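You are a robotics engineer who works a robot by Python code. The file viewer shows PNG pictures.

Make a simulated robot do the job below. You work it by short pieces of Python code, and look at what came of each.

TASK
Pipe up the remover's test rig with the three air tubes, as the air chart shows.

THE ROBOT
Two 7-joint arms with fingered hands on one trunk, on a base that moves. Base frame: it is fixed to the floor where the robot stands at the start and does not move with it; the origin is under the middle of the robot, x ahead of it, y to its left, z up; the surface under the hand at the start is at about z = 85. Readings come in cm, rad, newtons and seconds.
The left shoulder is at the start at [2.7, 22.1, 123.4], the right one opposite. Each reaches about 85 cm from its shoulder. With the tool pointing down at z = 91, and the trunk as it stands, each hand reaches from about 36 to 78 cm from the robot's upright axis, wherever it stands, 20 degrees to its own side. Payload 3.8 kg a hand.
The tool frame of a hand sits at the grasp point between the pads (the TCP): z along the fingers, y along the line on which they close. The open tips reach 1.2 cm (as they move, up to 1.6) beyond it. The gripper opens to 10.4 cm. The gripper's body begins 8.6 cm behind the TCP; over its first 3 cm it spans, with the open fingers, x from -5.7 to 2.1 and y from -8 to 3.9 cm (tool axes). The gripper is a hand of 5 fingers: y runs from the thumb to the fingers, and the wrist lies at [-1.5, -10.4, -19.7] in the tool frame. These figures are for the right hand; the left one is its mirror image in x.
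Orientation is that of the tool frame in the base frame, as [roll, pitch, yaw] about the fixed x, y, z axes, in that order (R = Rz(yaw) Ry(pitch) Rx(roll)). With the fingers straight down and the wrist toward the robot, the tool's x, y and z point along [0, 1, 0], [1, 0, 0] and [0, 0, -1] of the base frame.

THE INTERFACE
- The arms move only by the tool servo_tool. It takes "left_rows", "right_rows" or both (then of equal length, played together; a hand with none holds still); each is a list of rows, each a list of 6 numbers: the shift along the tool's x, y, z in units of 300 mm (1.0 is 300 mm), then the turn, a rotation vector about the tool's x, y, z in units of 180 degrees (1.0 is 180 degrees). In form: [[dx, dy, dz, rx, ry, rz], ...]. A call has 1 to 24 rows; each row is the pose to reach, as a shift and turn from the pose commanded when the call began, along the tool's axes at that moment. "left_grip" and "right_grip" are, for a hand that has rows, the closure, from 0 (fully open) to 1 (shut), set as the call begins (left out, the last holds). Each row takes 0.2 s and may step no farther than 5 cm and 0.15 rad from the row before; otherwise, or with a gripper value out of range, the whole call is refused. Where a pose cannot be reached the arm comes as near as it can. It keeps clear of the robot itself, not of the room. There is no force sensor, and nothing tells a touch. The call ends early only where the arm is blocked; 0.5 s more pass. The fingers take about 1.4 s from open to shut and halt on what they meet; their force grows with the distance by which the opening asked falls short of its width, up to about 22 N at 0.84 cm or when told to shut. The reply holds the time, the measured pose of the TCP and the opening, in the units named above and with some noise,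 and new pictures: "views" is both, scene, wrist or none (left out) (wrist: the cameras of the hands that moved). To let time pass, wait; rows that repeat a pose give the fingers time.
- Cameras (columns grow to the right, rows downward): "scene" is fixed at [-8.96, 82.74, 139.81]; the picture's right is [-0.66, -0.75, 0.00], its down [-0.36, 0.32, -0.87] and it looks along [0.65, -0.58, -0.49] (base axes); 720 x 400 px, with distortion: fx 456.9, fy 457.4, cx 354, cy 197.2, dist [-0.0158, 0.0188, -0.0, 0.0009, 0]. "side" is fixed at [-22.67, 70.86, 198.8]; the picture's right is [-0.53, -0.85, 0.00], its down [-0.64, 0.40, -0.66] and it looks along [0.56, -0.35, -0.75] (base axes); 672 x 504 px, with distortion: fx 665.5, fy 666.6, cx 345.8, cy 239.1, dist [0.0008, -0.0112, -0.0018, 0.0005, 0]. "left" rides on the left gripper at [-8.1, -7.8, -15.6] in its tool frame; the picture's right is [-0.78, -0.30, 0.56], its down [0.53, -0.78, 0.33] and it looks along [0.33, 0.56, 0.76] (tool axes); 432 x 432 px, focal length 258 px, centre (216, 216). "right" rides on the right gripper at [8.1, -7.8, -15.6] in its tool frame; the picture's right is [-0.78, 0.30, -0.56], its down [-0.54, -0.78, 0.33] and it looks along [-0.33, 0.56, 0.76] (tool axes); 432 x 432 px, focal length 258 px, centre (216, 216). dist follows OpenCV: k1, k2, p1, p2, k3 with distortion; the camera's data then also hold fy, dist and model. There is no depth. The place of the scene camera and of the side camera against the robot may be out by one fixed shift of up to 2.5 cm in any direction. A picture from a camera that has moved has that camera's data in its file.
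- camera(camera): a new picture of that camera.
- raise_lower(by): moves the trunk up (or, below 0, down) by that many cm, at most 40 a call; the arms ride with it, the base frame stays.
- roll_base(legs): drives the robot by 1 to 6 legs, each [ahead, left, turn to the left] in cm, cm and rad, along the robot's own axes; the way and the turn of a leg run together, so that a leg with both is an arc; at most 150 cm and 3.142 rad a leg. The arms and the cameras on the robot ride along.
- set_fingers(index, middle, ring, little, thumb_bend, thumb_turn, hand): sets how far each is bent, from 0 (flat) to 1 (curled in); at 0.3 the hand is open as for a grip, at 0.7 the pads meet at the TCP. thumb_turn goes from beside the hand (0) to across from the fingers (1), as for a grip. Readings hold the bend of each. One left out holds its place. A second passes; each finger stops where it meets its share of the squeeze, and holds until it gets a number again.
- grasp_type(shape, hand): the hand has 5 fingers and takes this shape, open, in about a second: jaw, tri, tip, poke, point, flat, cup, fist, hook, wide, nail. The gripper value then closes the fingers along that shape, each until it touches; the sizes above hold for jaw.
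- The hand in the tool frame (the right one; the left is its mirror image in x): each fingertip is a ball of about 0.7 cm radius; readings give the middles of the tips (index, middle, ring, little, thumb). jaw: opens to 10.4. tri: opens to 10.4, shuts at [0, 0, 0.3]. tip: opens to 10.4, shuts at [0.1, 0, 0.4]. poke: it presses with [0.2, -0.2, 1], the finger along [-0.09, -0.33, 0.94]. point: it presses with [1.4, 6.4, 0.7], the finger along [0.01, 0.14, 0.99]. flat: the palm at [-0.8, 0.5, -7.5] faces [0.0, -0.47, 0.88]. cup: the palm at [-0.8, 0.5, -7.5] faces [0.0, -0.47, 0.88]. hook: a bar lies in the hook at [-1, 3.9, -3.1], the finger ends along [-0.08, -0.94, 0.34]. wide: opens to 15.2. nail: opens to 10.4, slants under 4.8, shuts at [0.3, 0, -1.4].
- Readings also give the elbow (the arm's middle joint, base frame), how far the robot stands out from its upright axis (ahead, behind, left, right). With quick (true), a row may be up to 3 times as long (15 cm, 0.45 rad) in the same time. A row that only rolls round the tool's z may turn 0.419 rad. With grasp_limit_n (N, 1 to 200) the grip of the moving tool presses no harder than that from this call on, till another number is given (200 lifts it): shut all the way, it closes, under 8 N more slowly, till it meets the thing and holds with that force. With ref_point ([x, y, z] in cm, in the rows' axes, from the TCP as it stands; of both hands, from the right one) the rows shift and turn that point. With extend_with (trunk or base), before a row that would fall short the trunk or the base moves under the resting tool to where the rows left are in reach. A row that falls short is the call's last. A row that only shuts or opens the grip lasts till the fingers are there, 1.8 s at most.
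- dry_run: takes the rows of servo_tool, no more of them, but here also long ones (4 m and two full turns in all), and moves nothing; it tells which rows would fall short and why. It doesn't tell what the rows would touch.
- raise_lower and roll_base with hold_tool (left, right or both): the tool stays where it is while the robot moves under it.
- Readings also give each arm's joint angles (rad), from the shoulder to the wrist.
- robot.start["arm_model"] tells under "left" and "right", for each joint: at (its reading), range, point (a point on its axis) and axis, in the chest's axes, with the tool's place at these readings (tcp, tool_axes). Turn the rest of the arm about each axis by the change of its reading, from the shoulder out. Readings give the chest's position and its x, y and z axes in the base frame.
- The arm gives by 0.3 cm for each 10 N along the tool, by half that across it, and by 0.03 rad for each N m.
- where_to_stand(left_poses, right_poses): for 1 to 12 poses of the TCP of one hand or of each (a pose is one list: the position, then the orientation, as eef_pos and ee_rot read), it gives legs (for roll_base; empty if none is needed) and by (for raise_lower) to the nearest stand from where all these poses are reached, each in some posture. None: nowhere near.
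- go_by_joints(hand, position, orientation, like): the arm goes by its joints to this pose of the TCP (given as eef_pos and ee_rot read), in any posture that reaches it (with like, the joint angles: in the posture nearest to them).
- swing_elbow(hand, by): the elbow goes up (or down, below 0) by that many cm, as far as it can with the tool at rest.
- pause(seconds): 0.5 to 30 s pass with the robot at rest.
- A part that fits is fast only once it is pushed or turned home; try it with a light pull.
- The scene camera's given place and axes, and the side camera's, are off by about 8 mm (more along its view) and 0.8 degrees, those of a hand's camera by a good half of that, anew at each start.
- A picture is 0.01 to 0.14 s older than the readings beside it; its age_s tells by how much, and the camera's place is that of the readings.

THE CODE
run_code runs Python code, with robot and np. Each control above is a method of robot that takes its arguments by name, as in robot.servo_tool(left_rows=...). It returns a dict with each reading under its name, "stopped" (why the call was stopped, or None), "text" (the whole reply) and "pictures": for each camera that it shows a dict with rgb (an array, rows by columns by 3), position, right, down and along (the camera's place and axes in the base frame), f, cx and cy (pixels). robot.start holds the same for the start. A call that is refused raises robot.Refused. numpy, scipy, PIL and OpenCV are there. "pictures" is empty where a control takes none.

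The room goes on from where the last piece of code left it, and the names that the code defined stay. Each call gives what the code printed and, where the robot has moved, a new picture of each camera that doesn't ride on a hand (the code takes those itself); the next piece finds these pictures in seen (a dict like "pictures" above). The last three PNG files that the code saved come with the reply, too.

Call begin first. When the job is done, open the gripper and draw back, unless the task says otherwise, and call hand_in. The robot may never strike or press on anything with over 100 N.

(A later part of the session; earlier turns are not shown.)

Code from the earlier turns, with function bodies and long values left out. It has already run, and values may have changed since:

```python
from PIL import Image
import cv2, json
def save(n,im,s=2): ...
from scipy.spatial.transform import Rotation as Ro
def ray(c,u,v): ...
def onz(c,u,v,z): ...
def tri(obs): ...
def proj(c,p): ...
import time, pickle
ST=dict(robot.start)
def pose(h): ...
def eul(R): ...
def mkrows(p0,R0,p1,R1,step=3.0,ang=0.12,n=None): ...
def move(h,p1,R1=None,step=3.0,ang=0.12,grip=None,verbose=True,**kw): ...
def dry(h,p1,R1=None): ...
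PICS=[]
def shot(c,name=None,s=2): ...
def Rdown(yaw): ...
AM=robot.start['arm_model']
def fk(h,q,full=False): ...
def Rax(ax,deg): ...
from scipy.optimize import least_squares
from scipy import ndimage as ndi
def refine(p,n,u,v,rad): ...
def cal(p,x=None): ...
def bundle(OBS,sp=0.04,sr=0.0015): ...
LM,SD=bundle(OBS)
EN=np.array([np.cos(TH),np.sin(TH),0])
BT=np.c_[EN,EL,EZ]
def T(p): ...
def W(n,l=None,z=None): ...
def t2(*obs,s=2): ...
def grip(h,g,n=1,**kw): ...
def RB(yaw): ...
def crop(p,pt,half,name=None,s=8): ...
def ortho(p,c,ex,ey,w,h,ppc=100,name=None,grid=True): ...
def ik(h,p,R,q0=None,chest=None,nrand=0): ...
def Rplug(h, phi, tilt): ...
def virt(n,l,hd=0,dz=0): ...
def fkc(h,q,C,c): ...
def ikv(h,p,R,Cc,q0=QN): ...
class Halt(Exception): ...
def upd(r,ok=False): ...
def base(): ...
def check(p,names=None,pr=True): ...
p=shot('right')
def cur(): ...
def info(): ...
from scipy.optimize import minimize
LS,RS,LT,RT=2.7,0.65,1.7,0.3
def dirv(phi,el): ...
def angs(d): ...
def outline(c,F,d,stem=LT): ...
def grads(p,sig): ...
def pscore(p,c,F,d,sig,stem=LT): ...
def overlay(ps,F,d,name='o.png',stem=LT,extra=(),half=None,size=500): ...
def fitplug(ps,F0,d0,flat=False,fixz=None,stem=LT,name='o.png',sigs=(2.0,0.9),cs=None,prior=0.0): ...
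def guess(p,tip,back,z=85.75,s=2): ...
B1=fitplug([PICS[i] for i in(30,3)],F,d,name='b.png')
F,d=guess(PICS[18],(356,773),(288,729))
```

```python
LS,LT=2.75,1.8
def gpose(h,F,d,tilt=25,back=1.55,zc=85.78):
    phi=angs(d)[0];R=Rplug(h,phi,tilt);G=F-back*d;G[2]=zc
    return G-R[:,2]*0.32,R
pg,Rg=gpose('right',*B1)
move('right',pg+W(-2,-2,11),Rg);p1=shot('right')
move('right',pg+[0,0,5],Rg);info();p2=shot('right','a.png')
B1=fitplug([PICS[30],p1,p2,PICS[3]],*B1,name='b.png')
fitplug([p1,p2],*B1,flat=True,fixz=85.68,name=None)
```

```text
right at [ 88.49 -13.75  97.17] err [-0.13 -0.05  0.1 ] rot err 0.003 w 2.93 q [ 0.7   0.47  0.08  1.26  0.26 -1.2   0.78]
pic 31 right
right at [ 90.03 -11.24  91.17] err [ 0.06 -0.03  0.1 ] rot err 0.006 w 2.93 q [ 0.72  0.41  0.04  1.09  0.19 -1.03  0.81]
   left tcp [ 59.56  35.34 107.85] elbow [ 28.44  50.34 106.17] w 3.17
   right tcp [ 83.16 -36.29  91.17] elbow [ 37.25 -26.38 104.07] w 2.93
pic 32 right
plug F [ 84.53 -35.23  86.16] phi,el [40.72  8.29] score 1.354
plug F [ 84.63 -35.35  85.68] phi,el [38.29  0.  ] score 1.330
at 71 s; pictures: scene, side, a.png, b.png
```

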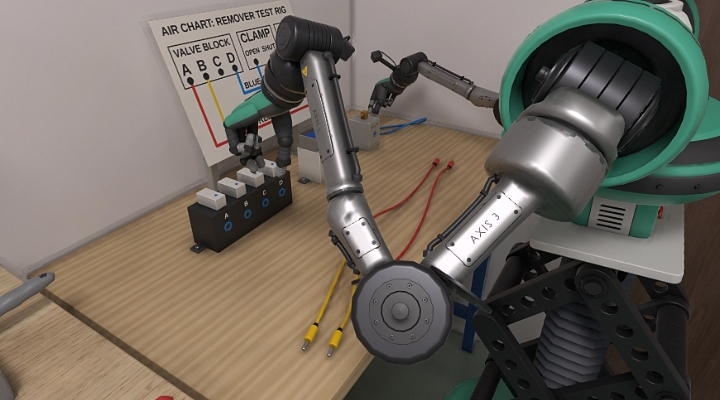

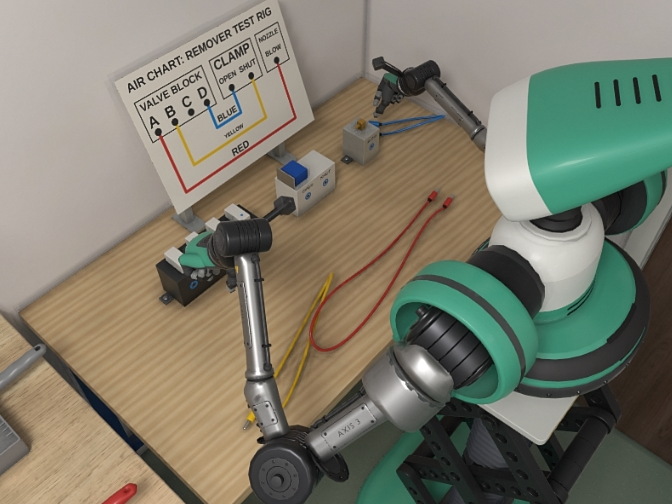

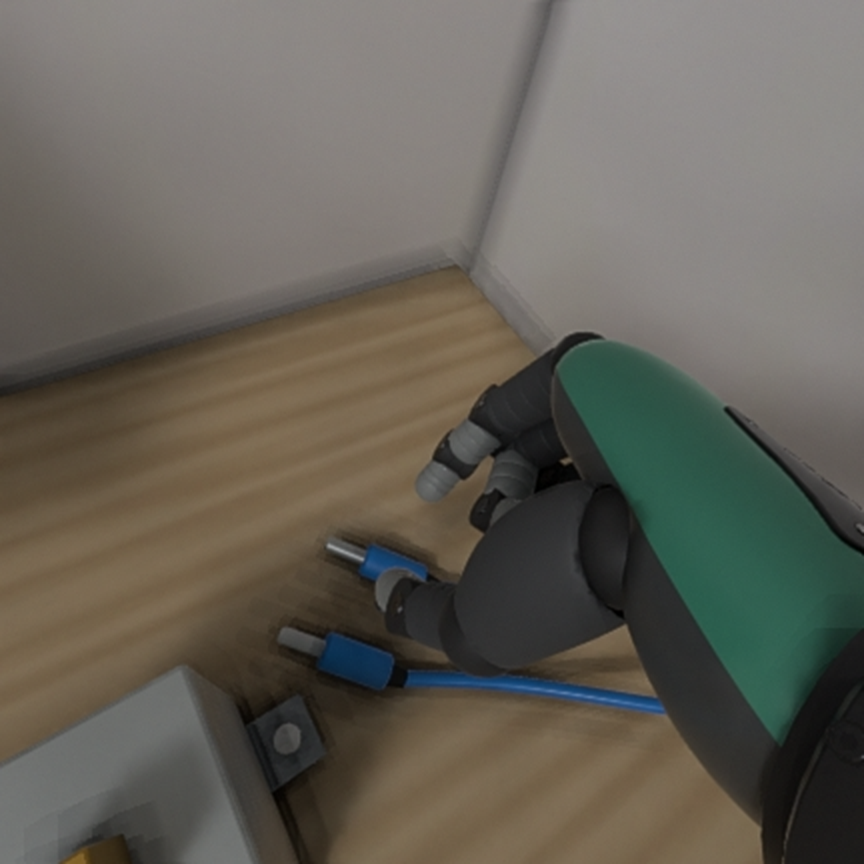

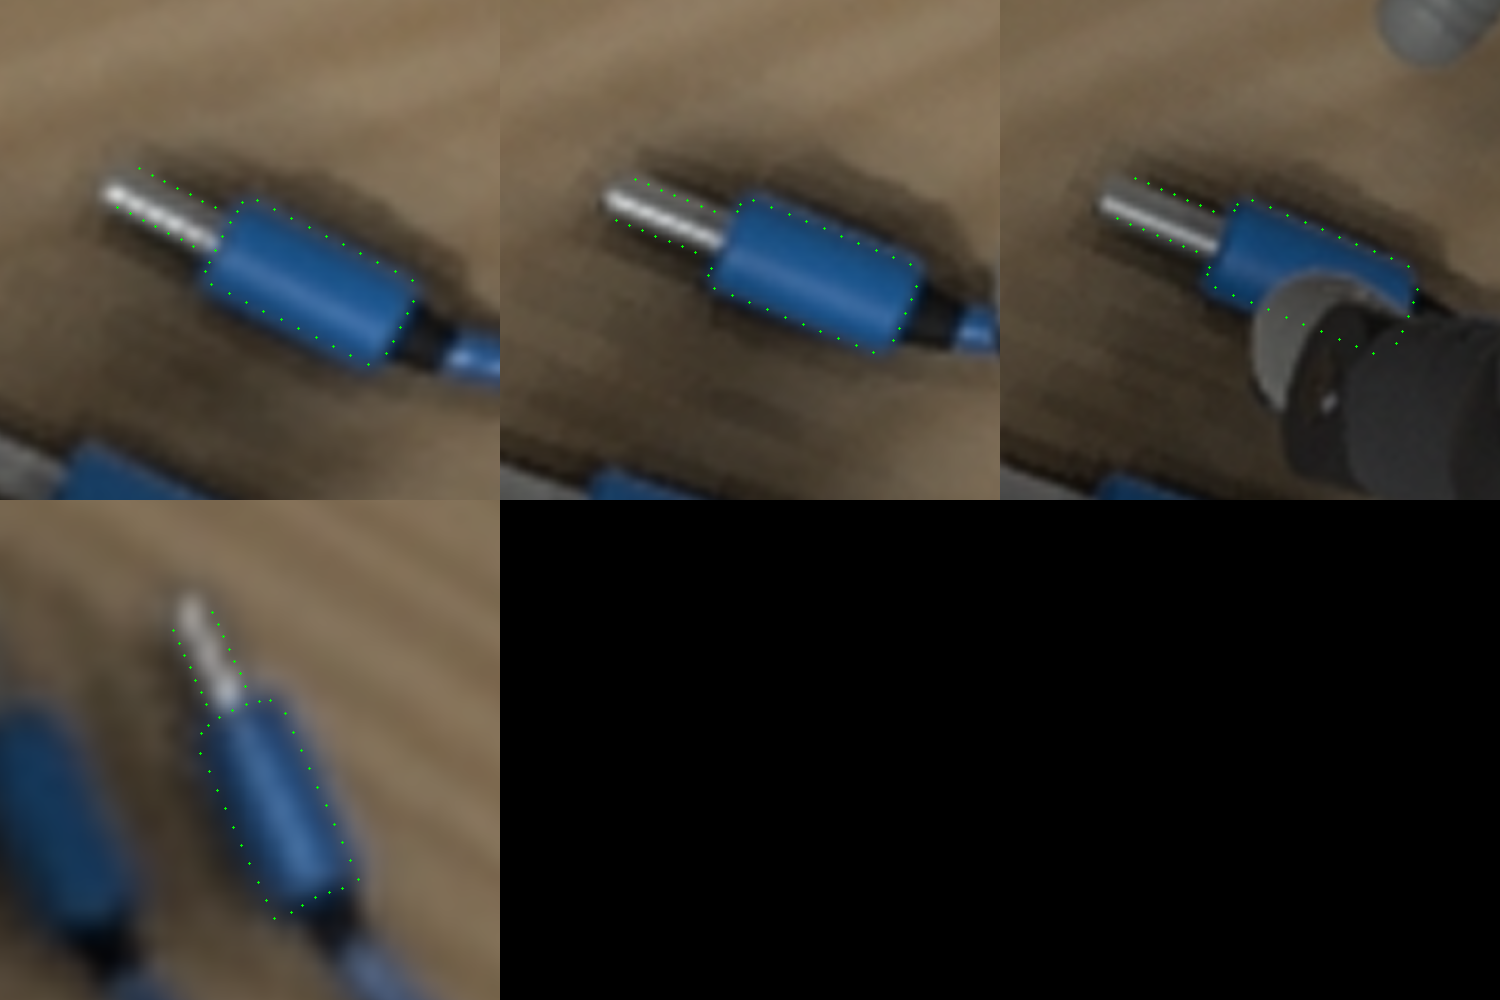

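```python
B1=(W(84.58,-35.3,85.8),dirv(39,0))
grip('right',0.77)
pg,Rg=gpose('right',*B1)
def tipsw(h):
    p,R=pose(h);t=np.array(ST[h+'_fingertips']);return np.array([T(p+R@t[0]),T(p+R@t[4])])
move('right',pg+[0,0,1.5],Rg,step=1.5);print(tipsw('right'))
move('right',pg+[0,0,0.3],Rg,step=0.5);print(tipsw('right'))
shot('right','a.png')
move('right',pg+[0,0,0.0],Rg,step=0.5);print(tipsw('right'))
shot('right','b.png');
```

```text
right w 2.24 bend [0.63, 0.93, 0.95, 0.96, 0.62, 1.0]
right at [ 90.17 -11.17  87.57] err [ 0.01  0.11 -0.  ] rot err 0.008 w 2.35 q [ 0.72  0.38  0.03  1.    0.15 -0.95  0.85]
[[ 84.63 -37.64  87.18]
 [ 82.21 -34.73  87.28]]
right at [ 90.17 -11.25  86.39] err [0.01 0.03 0.02] rot err 0.008 w 2.35 q [ 0.7   0.38  0.04  0.97  0.16 -0.9   0.84]
[[ 84.62 -37.7   86.  ]
 [ 82.18 -34.82  86.1 ]]
pic 33 right
right at [ 89.97 -11.38  86.29] err [-0.19 -0.1   0.22] rot err 0.006 w 2.33 q [ 0.71  0.38  0.03  0.96  0.15 -0.91  0.85]
[[ 84.38 -37.78  85.9 ]
 [ 81.96 -34.88  86.  ]]
pic 34 right
at 75 s; pictures: scene, side, a.png, b.png
```

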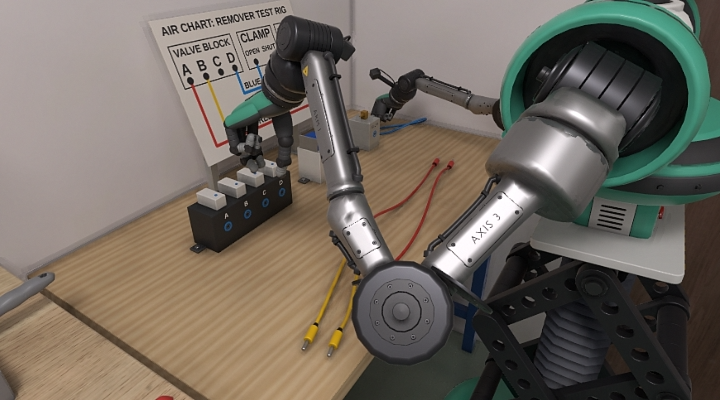

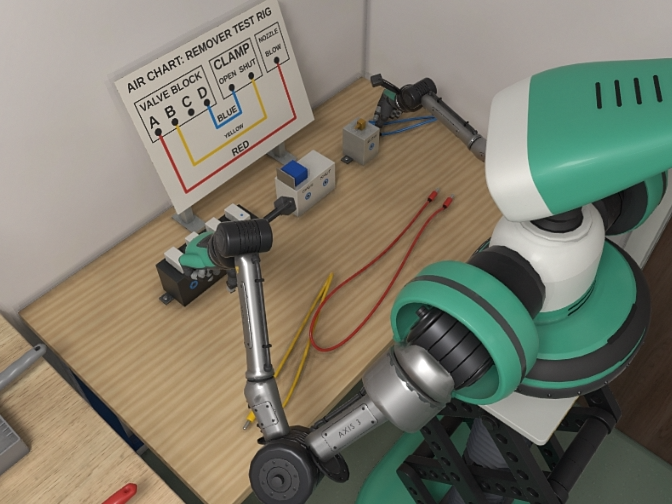

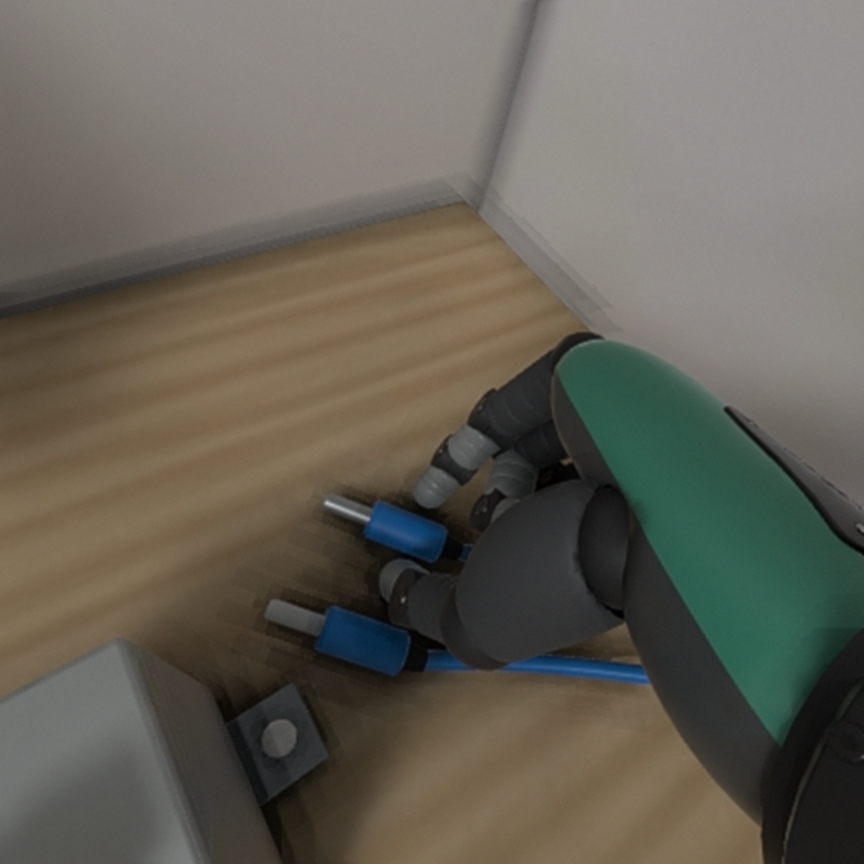

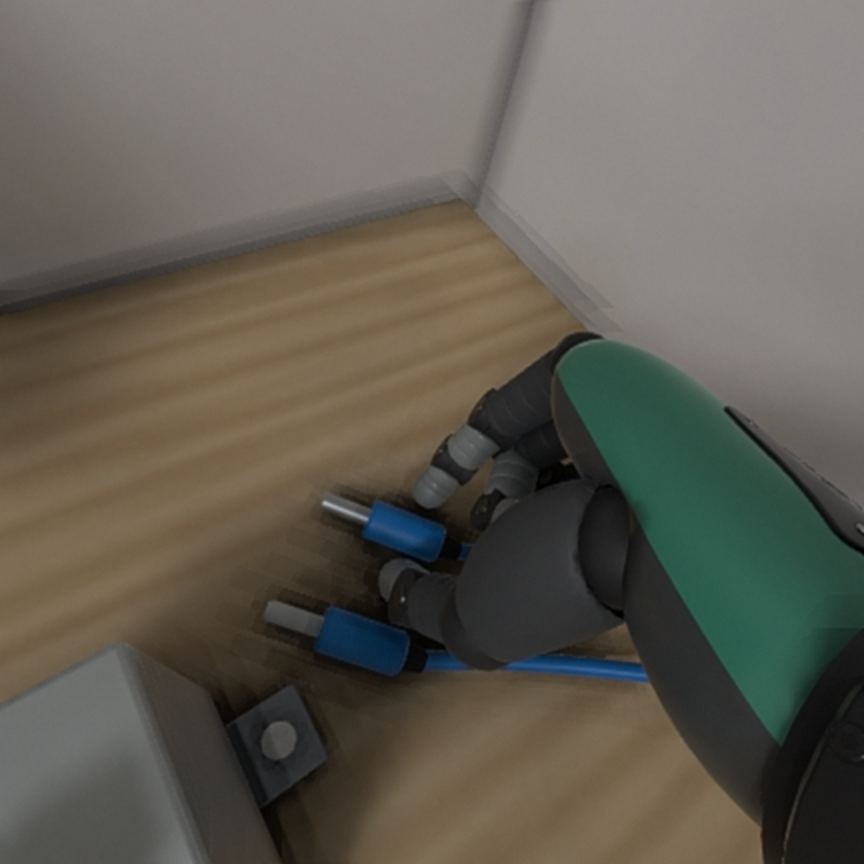

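```python
def rel(h,dw,n=1,**kw):
    p,R=pose(h);d=R.T@np.array(dw,float)/30
    return upd(robot.servo_tool(**{h+'_rows':[list(np.r_[d*(i+1)/n,0,0,0]) for i in range(n)]},**kw))
rel('right',[0,0,0.15])
grip('right',1.0,grasp_limit_n=8);print(ST['right_fingertips'],T(pose('right')[0]))
shot('right','a.png')
grip('right',1.0,n=3,grasp_limit_n=200);print(ST['right_fingertips'],T(pose('right')[0]))
rel('right',[0,0,3],n=4);print(ST['right_fingertips'],ST['right_grip_width'],T(pose('right')[0]))
p=shot('right','b.png')
```

```text
right w 1.23 bend [0.66, 0.96, 0.98, 0.99, 0.65, 1.0]
[[0.05, 1.12, 0.39], [-0.83, -0.41, -5.11], [-2.43, -0.74, -5.93], [-3.69, -0.72, -6.49], [-0.02, -1.4, 0.28]] [ 83.07 -36.41  86.25]
pic 35 right
right w 1.15 bend [0.68, 1.0, 1.0, 1.0, 0.66, 1.0]
[[0.1, 1.03, 0.33], [-0.81, -0.34, -5.7], [-2.45, -0.56, -6.39], [-3.75, -0.58, -6.98], [0.02, -1.33, 0.33]] [ 83.06 -36.4   86.26]
[[0.1, 1.03, 0.33], [-0.84, -0.21, -5.76], [-2.56, -0.4, -6.49], [-3.75, -0.58, -6.98], [0.02, -1.33, 0.33]] 1.12 [ 83.01 -36.5   89.16]
pic 36 right
at 79 s; pictures: scene, side, a.png, b.png
```

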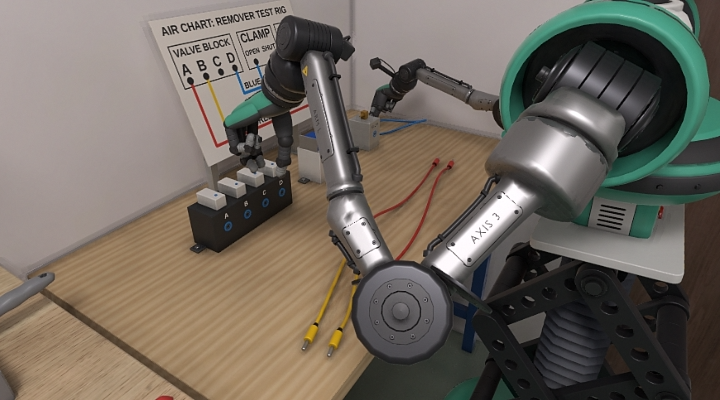

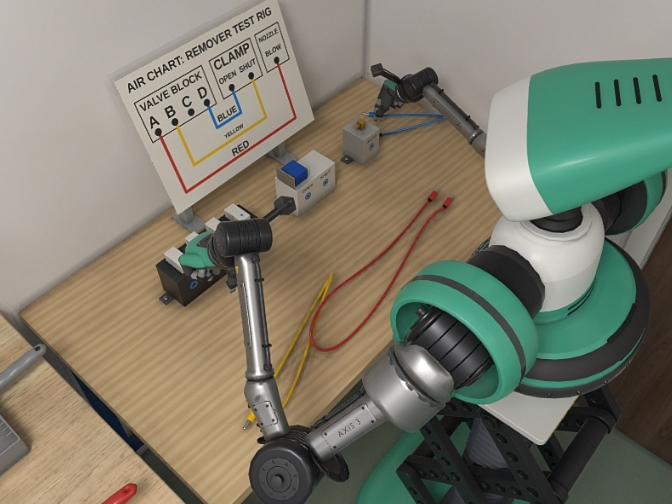

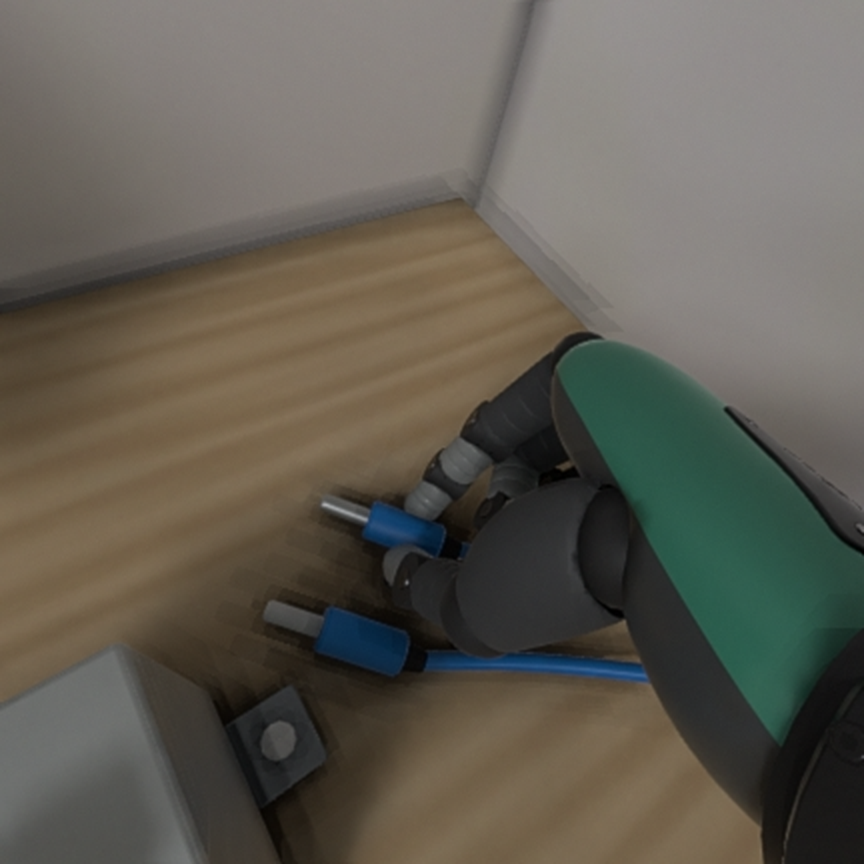

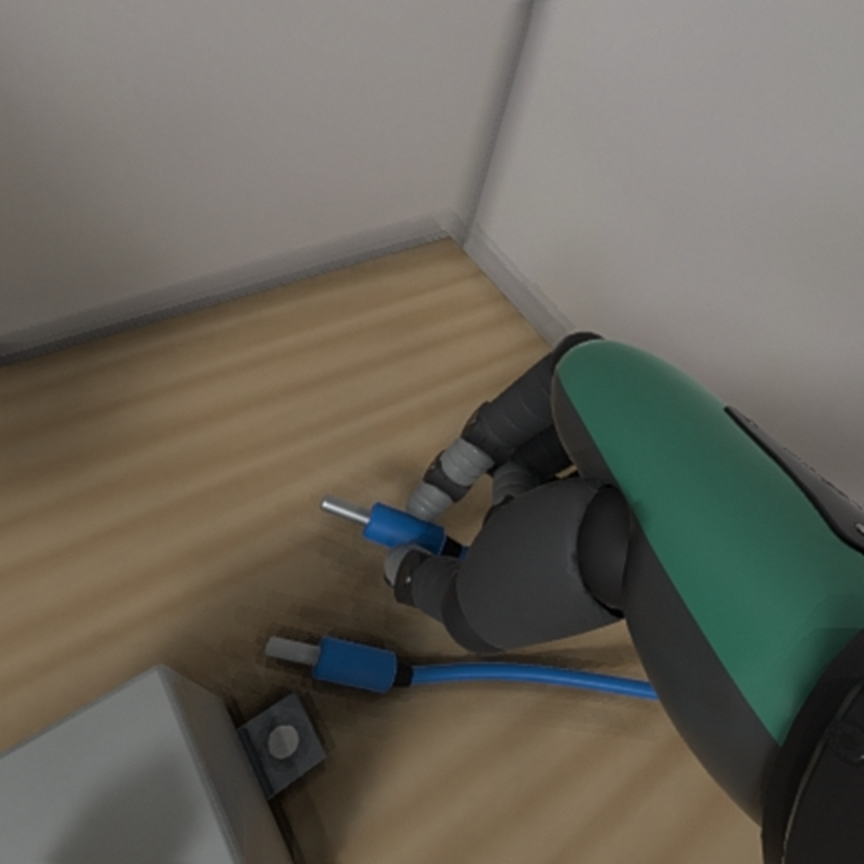

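```python
def tool_plug(p,h,F0=None,d0=None,name='o.png',**kw):
    tp,tR=p['poses'][h]
    F,d=fitplug([p],tp+tR@F0,tR@d0,name=name,prior=0.05,**kw)
    print('in tool',tR.T@(F-tp),tR.T@d)
    return tR.T@(F-tp),tR.T@d
d0=np.array([np.cos(np.radians(25)),0,np.sin(np.radians(25))])
HP=tool_plug(p,'right',np.array([0,-.15,.4])+1.6*d0,d0,name='a.png')
for pp in[(54,0,105),(62,12,100),(73.8,15.6,89.8)]:
    print(ikv('right',W(pp),Rplug('right',0,25),virt(16,22)))
move('right',W(79,-38,99),Rg,step=2);info()
move('right',W(62,-35,104),Rplug('right',25,25),step=2);info()
shot('right','b.png');
```

```text
plug F [ 84.61 -35.31  88.69] phi,el [37.29  3.72] score 1.224
in tool [1.61 0.08 1.25] [0.93 0.03 0.36]
(array([ 0.1 , -0.32, -0.34,  2.43, -1.19, -1.93,  1.22]), np.float64(1.0458309792917624), array([22.73, 10.05, 96.09]))
(array([ 0.25, -0.32, -0.49,  1.95, -1.08, -1.93,  1.65]), np.float64(2.0353715393045957), array([26.66, 10.42, 97.1 ]))
(array([ 0.73, -0.15, -0.66,  1.18, -0.49, -1.86,  2.2 ]), np.float64(0.0004396253895111959), array([ 38.36,   6.05, 102.34]))
right at [ 86.65 -13.9   99.11] err [0.12 0.16 0.11] rot err 0.002 w 1.13 q [ 0.65  0.49  0.1   1.39  0.25 -1.29  0.83]
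   left tcp [ 59.66  35.13 107.71] elbow [ 28.39  50.37 106.02] w 3.17
   right tcp [ 79.16 -37.88  99.11] elbow [ 35.47 -29.04 103.87] w 1.13
right at [ 69.31 -15.98 103.83] err [-0.07  0.02 -0.17] rot err 0.004 w 0.83 q [ 0.2   0.46  0.33  2.2   0.13 -1.75  1.09]
   left tcp [ 59.66  35.14 107.71] elbow [ 28.01  50.52 105.98] w 3.17
   right tcp [ 61.94 -34.96 103.83] elbow [ 24.9  -29.01  98.23] w 0.83
pic 37 right
at 84 s; pictures: scene, side, a.png, b.png
```

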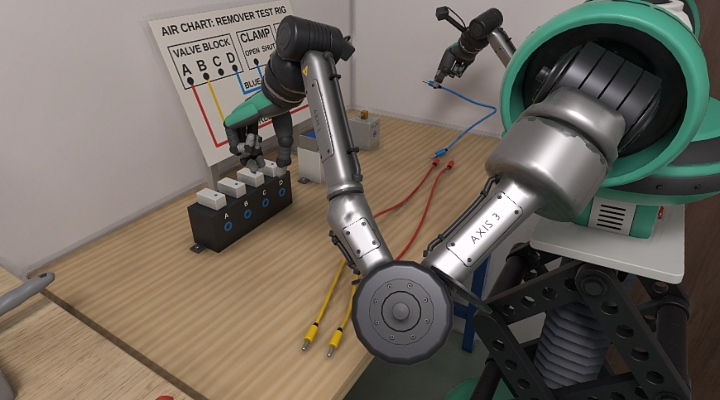

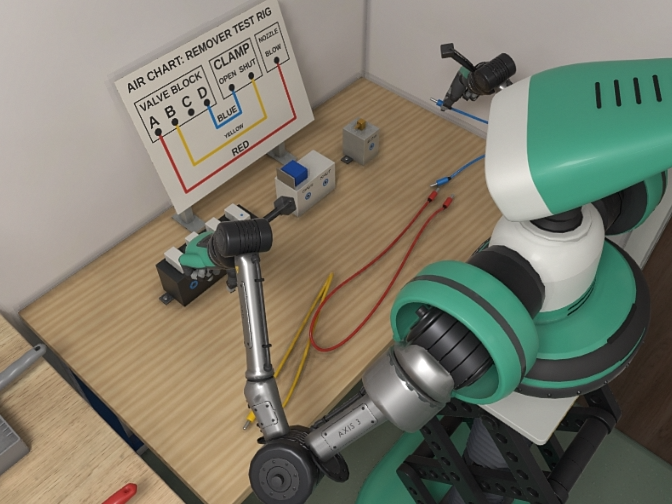

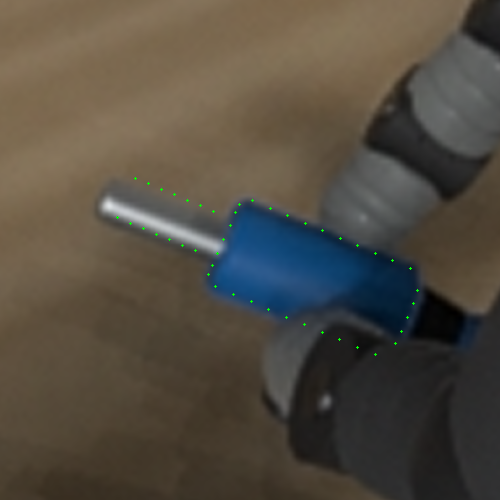

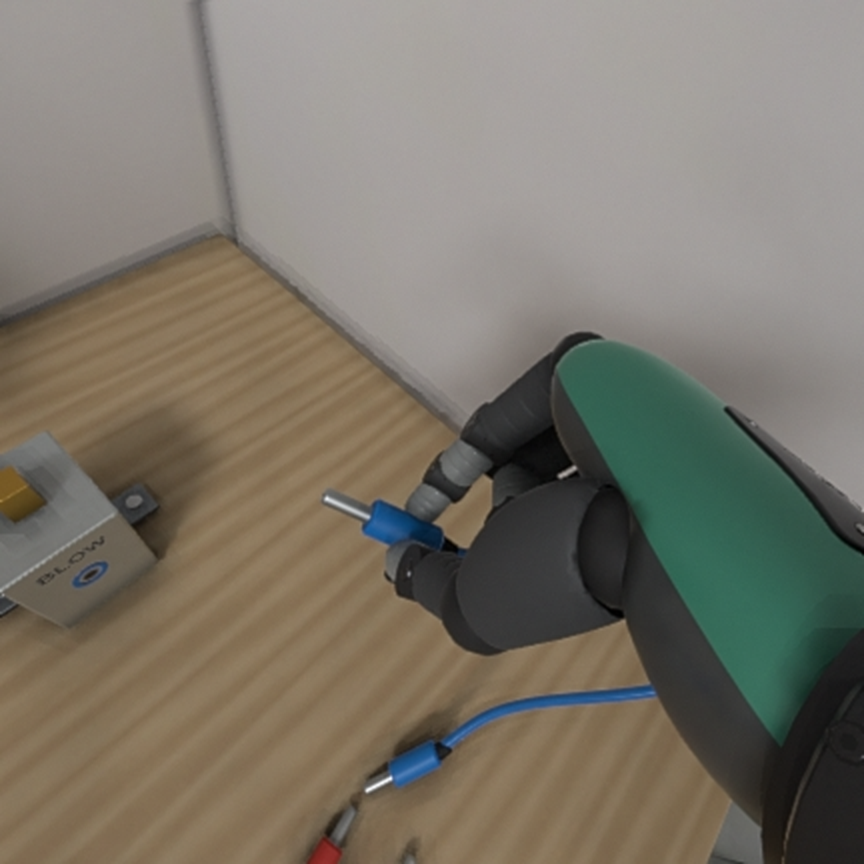

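```python
print(ST['right_fingertips'],ST['right_bend'])
HP2=tool_plug(PICS[37],'right',*HP,name=None)
ims=[np.array(Image.fromarray(PICS[i]['rgb']).crop((150,215,250,315)).resize((600,600),Image.BICUBIC)) for i in(35,36,37)]
Image.fromarray(np.hstack(ims)).save('a.png')
s=seen['scene']['rgb'];Image.fromarray(s).crop((400,40,520,180)).resize((840,980),Image.BICUBIC).save('b.png')
```

```text
[[0.04, 0.98, 0.41], [-0.84, -0.21, -5.76], [-2.56, -0.4, -6.49], [-3.75, -0.58, -6.98], [0.13, -1.26, 0.3]] [0.68, 1.0, 1.0, 1.0, 0.66, 1.0]
plug F [ 63.83 -34.25 103.31] phi,el [20.83  5.91] score 1.236
in tool [1.6  0.15 1.33] [0.94 0.07 0.33]
at 84 s; pictures: a.png, b.png
```

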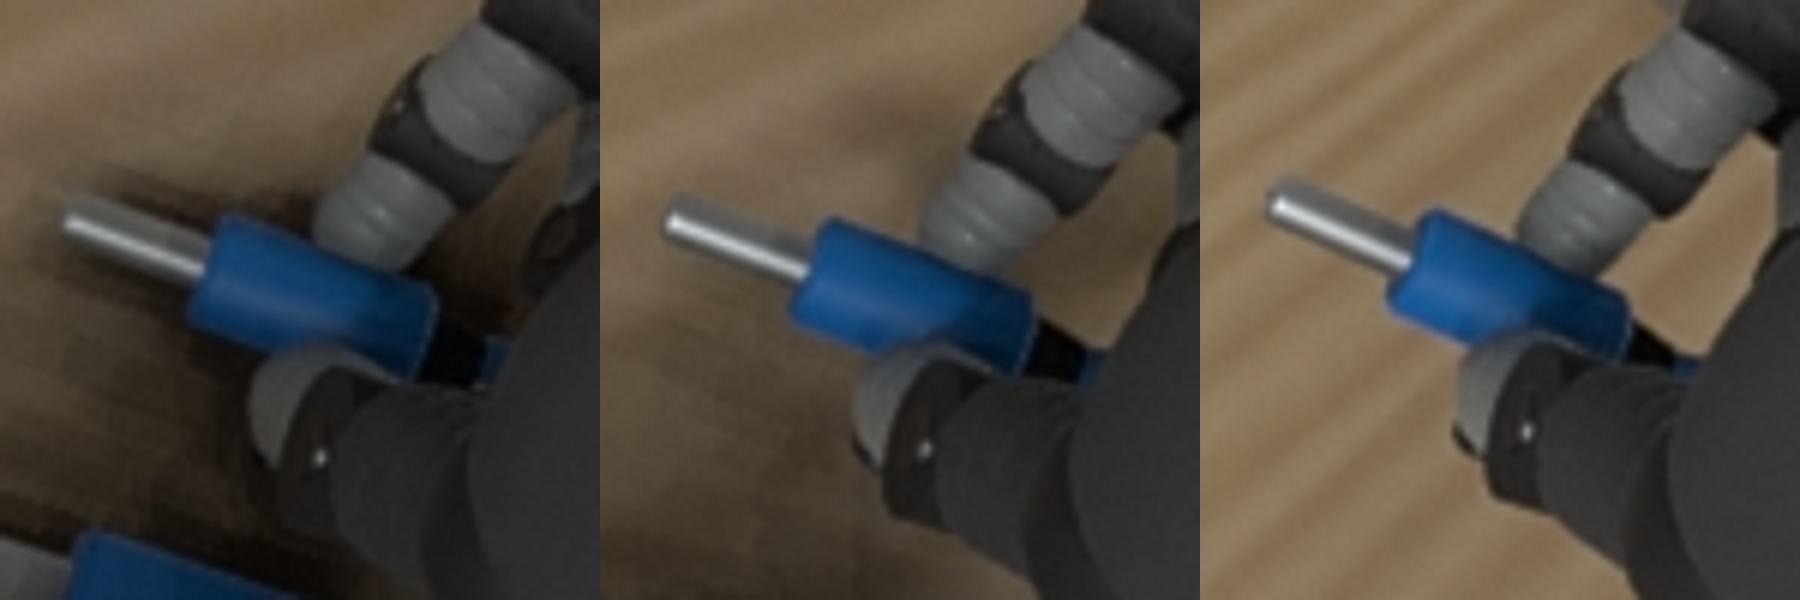

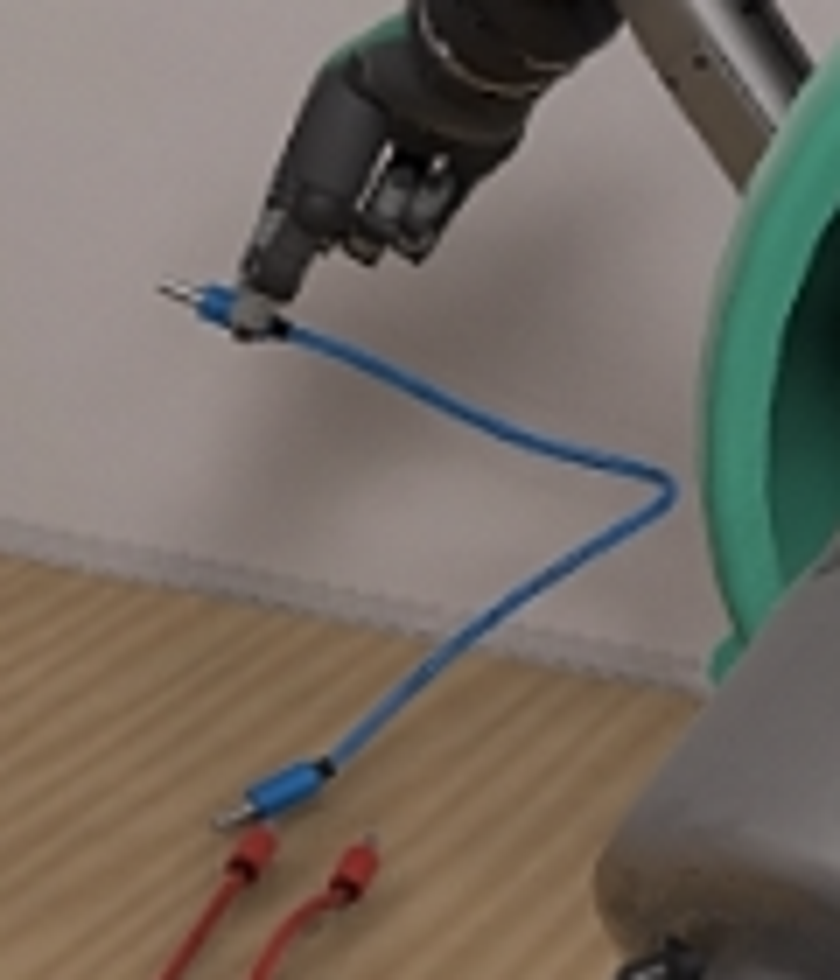

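```python
move('right',W(68,-32,106),Rplug('right',15,25),step=2);info()
move('right',W(68,-14,105),Rplug('right',0,25),step=2);info()
p=shot('right','b.png');HP=tool_plug(p,'right',*HP2,name=None)
```

```text
right at [ 74.31 -11.22 106.09] err [0.03 0.2  0.09] rot err 0.004 w 1.04 q [ 0.49  0.44  0.05  2.   -0.08 -1.86  1.29]
   left tcp [ 59.67  35.13 107.69] elbow [ 28.7   50.66 106.28] w 3.17
   right tcp [ 68.09 -31.82 106.09] elbow [ 32.49 -27.65 100.83] w 1.04
right at [ 69.16   5.69 105.02] err [-0.02 -0.15  0.02] rot err 0.006 w 0.95 q [ 0.57 -0.16 -0.23  1.88 -0.86 -2.01  1.46]
   left tcp [ 59.68  35.17 107.7 ] elbow [ 28.31  50.24 106.18] w 3.17
   right tcp [ 67.94 -14.14 105.02] elbow [34.76 -9.89 99.73] w 0.95
pic 38 right
plug F [ 69.95 -14.5  104.38] phi,el [-5.83  6.95] score 1.216
in tool [1.55 0.36 1.44] [0.95 0.1  0.31]
at 88 s; pictures: scene, side, b.png
```

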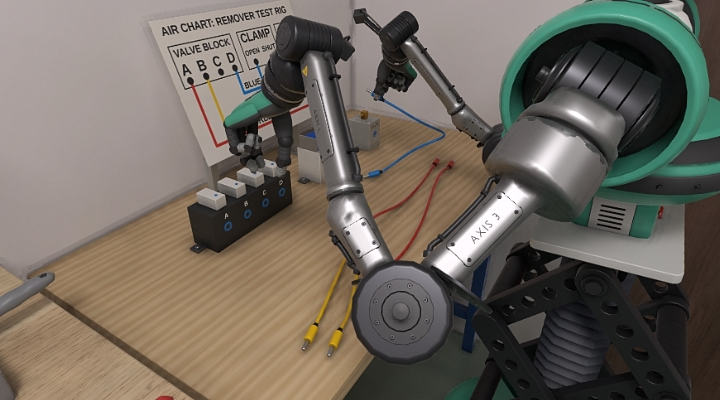

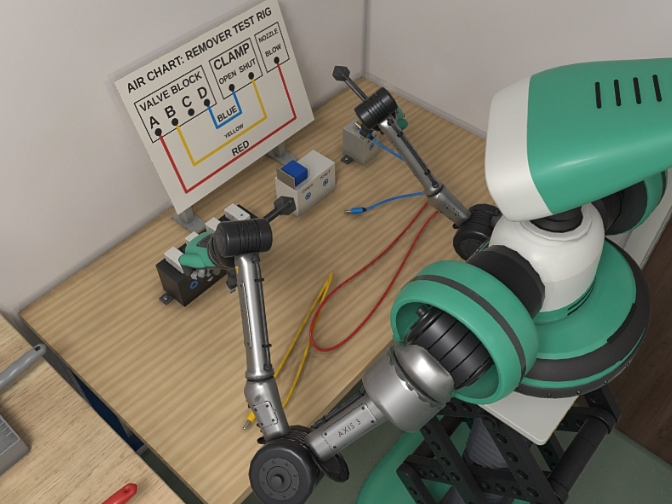

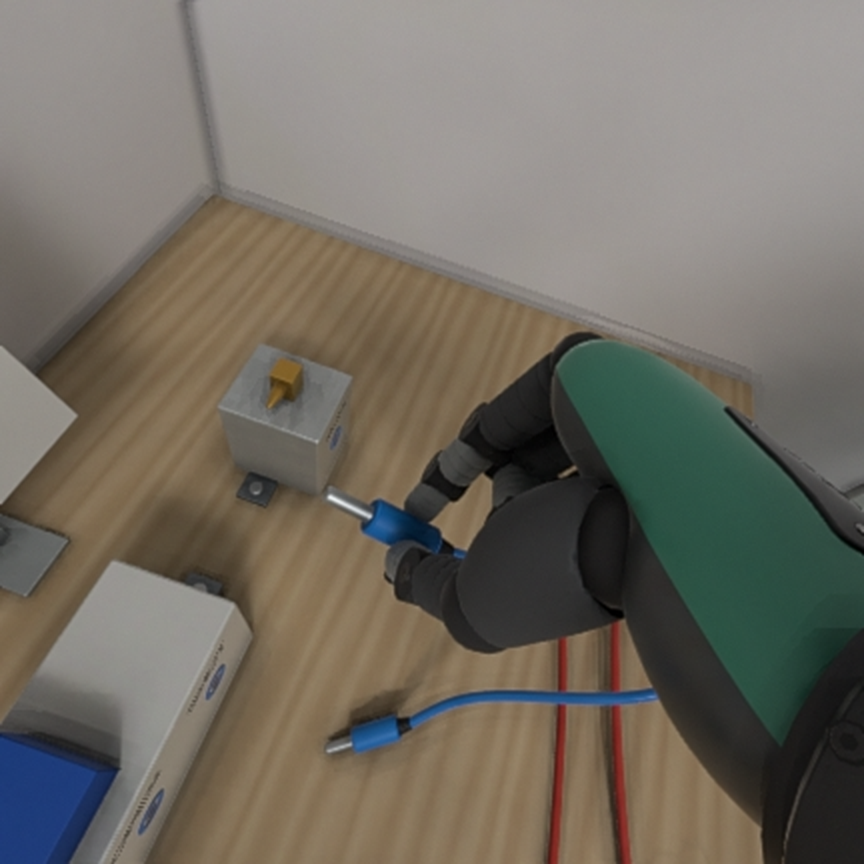

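```python
BOX={'table':([38,-51,70],[99,59,85.2]),'valve':([75.4,12,85],[82.5,35.2,96.2]),'clamp':([75.4,-12,85],[82.5,1.2,97]),'nozzle':([75.4,-28.3,85],[82,-22.3,96.5]),
 'back':([100.5,-200,0],[200,200,300]),'wall':([-100,-200,0],[200,-53,300]),'nb':([36,61,0],[101,200,92]),'nbitems':([45,64,0],[101,200,100])}
CHR=Ro.from_euler('y',19.95,degrees=True).as_matrix()
def envd(Pb):
    out={}
    for k,(a,b) in BOX.items():
        out[k]=np.linalg.norm(np.maximum(0,np.maximum(np.array(a)-Pb,Pb-np.array(b))),axis=-1)
    q=(Pb-[87,0,96.6])@CHR
    out['chart']=np.linalg.norm(np.maximum(0,np.maximum(np.array([0,-17.4,-12])-q,q-np.array([8,24.8,30]))),axis=-1)
    return out
HS=np.array([[0,0,-1.2,2.3],[-1.7,0,-6.5,4.4],[-1.5,-2,-10,4.5],[-1.5,-6,-14,4.5],[-1.5,-10.4,-19.7,6],[8.3,-8.3,-16.3,3],[4,-7.5,-15.5,2]])
def hsph(h,p,R):
    S_=HS.copy()
    if h=='left':S_[:,0]*=-1
    return (p+S_[:,:3]@R.T)@BT,S_[:,3]
def asph(h,p,R,elb):
    P_,r=hsph(h,p,R);w=P_[4];t=np.linspace(0.2,.8,5)[:,None]
    return np.vstack([P_,w+(elb-w)*t,elb]),np.r_[r,[3.5,3.5,3.5,4,4.5],7]
def clear(Pr,other=None,skip0=False):
    P_,r=Pr;best=(99,'')
    for k,d in envd(P_).items():
        d=d-r
        if skip0:d=d[1:]
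        i=d.argmin()
        if d[i]<best[0]:best=(d[i],k+':%d'%(i+skip0))
    if other is not None:
        D_=np.linalg.norm(P_[:,None]-other[0][None],axis=2)-r[:,None]-other[1][None]
        if D_.min()<best[0]:best=(D_.min(),'other%s'%(np.unravel_index(D_.argmin(),D_.shape),))
    return best
def oth(h):return 'left' if h=='right' else 'right'
def armnow(h):return asph(h,*pose(h),T(ST[h+'_elbow']))
def ikc(h,p,R,q0,Cc=None):
    Cc=Cc or cur();lo,hi=np.array(AM[h]['range']).T
    def f(q):
        a,b,_=fkc(h,q,*Cc);return np.r_[a-p,30*Ro.from_matrix(b.T@R).as_rotvec(),0.1*(q-q0)]
    s=least_squares(f,np.clip(q0,lo+.02,hi-.02),bounds=(lo+.005,hi-.005),max_nfev=30)
    return s.x,np.linalg.norm(s.fun[:6]),T(fkc(h,s.x,*Cc)[2][3])
def pathchk(h,p1,R1,n=8,start=None,pr=True):
    p0,R0=start or pose(h);q=np.array(ST[h+'_joint angles']);rv=Ro.from_matrix(R0.T@R1).as_rotvec();worst=(99,'');we=0;o=armnow(oth(h))
    for i in range(1,n+1):
        p=p0+(p1-p0)*i/n;R=R0@Ro.from_rotvec(rv*i/n).as_matrix();q,e,el=ikc(h,p,R,q);we=max(we,e)
        c=clear(asph(h,p,R,el),o,skip0=i==n or i==1)
        if c[0]<worst[0]:worst=(c[0],c[1]+' @%d'%i)
    if pr:print('path',h,'clear %.1f'%worst[0],worst[1],'ik %.2f'%we,'q',q,'elbow',el)
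    return worst[0],we
def smove(h,p1,R1=None,minc=0.8,**kw):
    if R1 is None:R1=pose(h)[1]
    c,e=pathchk(h,np.array(p1,float),R1)
    if c<minc or e>1.0:raise Halt('unsafe path')
    r=move(h,p1,R1,**kw);print('   tcp',T(pose(h)[0]),'elbow',T(ST[h+'_elbow']));return r
CAMT={}
for h,i in(('left',28),('right',29)):
    c=cal(PICS[i]);tp,tR=PICS[i]['tp'],PICS[i]['tR'];CAMT[h]=(tR.T@(c['position']-tp),tR.T@np.c_[c['right'],c['down'],c['along']])
def viewsearch(h,target,other,N=30000,seed=0,Cc=None,minc=3.0,top=4,wz=1.0):
    rng=np.random.default_rng(seed);sg=1 if h=='left' else -1;cp,cR=CAMT[h];tb=T(target);res=[]
    oc=tb+[-1,sg*7.8,17.6];v0=(tb-oc)/np.linalg.norm(tb-oc)
    for it in range(N):
        cb=tb+[rng.uniform(-24,-2),sg*rng.uniform(10,42),rng.uniform(3,24)]
        v=tb-cb;dist=np.linalg.norm(v);v/=dist
        if abs(v[0])>0.6:continue
        a=np.array([0,v[1],v[2]]);a/=np.linalg.norm(a);sn=abs(a[1]*v0[2]-a[2]*v0[1])
        cost=dist/max(sn,.05)
        if cost>75:continue
        u_,v_=rng.uniform(-.25,.68)*sg,rng.uniform(-.68,.3)
        if u_*sg<0.25 and v_>-0.25:continue
        dt=cR@np.array([u_,v_,1]);dt/=np.linalg.norm(dt);vw=W(v)
        ax=np.cross(dt,vw);R=Ro.from_rotvec(vw*rng.uniform(-np.pi,np.pi)).as_matrix()@Ro.from_rotvec(ax/np.linalg.norm(ax)*np.arccos(np.clip(dt@vw,-1,1))).as_matrix()
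        p=W(cb)-R@cp;Pr=hsph(h,p,R)
        if R[2,2]>0.0 or Pr[0][0,2]<91.5 or Pr[0][4,2]<97:continue
        if clear(Pr,other)[0]<minc:continue
        # line of sight past the working arm
        t=np.clip(((other[0]-cb)@v),0,dist-3);dd=np.linalg.norm(cb+t[:,None]*v-other[0],axis=1)-other[1]
        if dd[1:].min()<0:continue
        res.append((cost*(1-.15*np.hypot(u_,v_)),p,R,cb))
    res.sort(key=lambda x:x[0]);out=[]
    for cost,p,R,cb in res[:150]:
        q,e,el=ikv(h,p,R,Cc or cur())
        if e<0.05 and clear(asph(h,p,R,el),other)[0]>minc and el[2]>95:
            out.append((p,R));print('cost %.1f'%cost,'tcp',T(p),'cam',cb,'z',T(R[:,2]),'y',T(R[:,1]),'q',q,'el',el)
            if len(out)>=top:break
    return out
def inspose(h,port,back=0.):
    R=Rplug(h,0,25);return LM[port]-(1.9+back)*EN+[0,0,.5],R
pI,RI=inspose('right','OPEN',2.5)
q,e,el=ikc('right',pI,RI,np.array(ST['right_joint angles']));print(q,e,el)
t0=time.time();V=viewsearch('left',LM['OPEN']-1.5*EN,asph('right',pI,RI,el));print(time.time()-t0)
```

```text
[ 0.49 -0.29 -0.38  1.4  -0.86 -1.76  1.95] 0.0018593264177613844 [32.53 -5.81 99.44]
cost 33.4 tcp [ 76.63  16.06 101.78] cam [63.1  27.11 93.37] z [ 0.96 -0.27 -0.03] y [-0.27 -0.96  0.04] q [ 0.77  0.85 -1.01  1.63 -0.18  0.28 -0.32] el [ 33.24  49.28 108.36]
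cost 33.5 tcp [ 76.71  15.91 103.36] cam [60.   23.09 96.67] z [ 0.94 -0.24 -0.25] y [-0.12 -0.9   0.43] q [ 0.75  0.84 -0.96  1.69  0.06  0.18 -0.1 ] el [ 32.98  49.29 108.11]
cost 34.6 tcp [ 76.64  17.05 104.72] cam [62.53 26.96 95.88] z [ 0.94 -0.33 -0.09] y [-0.3  -0.92  0.26] q [ 0.77  0.86 -0.95  1.62 -0.12  0.39 -0.14] el [ 33.01  49.71 108.71]
cost 34.7 tcp [ 80.31  18.2  103.04] cam [67.79 30.2  94.38] z [ 0.84 -0.53 -0.13] y [-0.45 -0.81  0.38] q [ 0.94  0.69 -1.01  1.15 -0.2   0.86  0.08] el [ 37.72  45.79 109.21]
3.4819602966308594
at 88 s; pictures: none, as the robot has not moved
```

```python
smove('right',W(68,-4,97),RI,step=2)
smove('right',pI,RI,step=1.5)
smove('left',W(66,28,108),V[1][1])
smove('left',*V[1])
pl=shot('left','a.png');pr=shot('right','b.png')
```

```text
path right clear 5.9 clamp:0 @7 ik 0.00 q [ 0.46 -0.29 -0.4   1.66 -0.92 -1.92  1.76] elbow [31.8  -5.83 99.02]
right at [66.3  15.46 96.99] err [-0.05  0.03 -0.01] rot err 0.009 w 0.99 q [ 0.52 -0.17 -0.49  1.67 -0.78 -2.01  1.83]
   tcp [67.96 -3.96 96.99] elbow [33.55 -8.67 98.97]
path right clear 3.0 clamp:0 @7 ik 0.00 q [ 0.53 -0.21 -0.47  1.4  -0.75 -1.82  2.01] elbow [33.66 -7.88 99.36]
right at [68.69 17.98 90.04] err [-0.05  0.08 -0.1 ] rot err 0.004 w 1.07 q [ 0.64 -0.03 -0.68  1.4  -0.46 -1.93  2.16]
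   tcp [70.97 -2.22 90.04] elbow [ 36.31 -12.34 100.47]
path left clear 12.1 other(np.int64(1), np.int64(4)) @8 ik 0.00 q [ 0.04  1.39 -0.32  2.08  0.44  0.36 -0.28] elbow [ 20.81  57.59 117.2 ]
left at [ 55.33  45.77 107.88] err [-0.03  0.22 -0.12] rot err 0.006 w 3.17 q [ 0.13  1.43 -0.43  2.08  0.55  0.39 -0.36]
   tcp [ 66.03  28.22 107.88] elbow [ 21.02  57.93 118.28]
path left clear 3.8 other(np.int64(1), np.int64(4)) @8 ik 0.00 q [ 0.77  0.85 -0.99  1.69  0.17  0.18 -0.19] elbow [ 33.14  49.44 108.54]
left at [ 68.83  36.89 103.49] err [-0.23 -0.1   0.13] rot err 0.007 w 3.17 q [ 0.76  0.85 -0.98  1.7   0.1   0.17 -0.13]
   tcp [ 76.46  15.88 103.49] elbow [ 33.33  49.52 108.4 ]
pic 39 left
pic 40 right
at 98 s; pictures: scene, side, a.png, b.png
```

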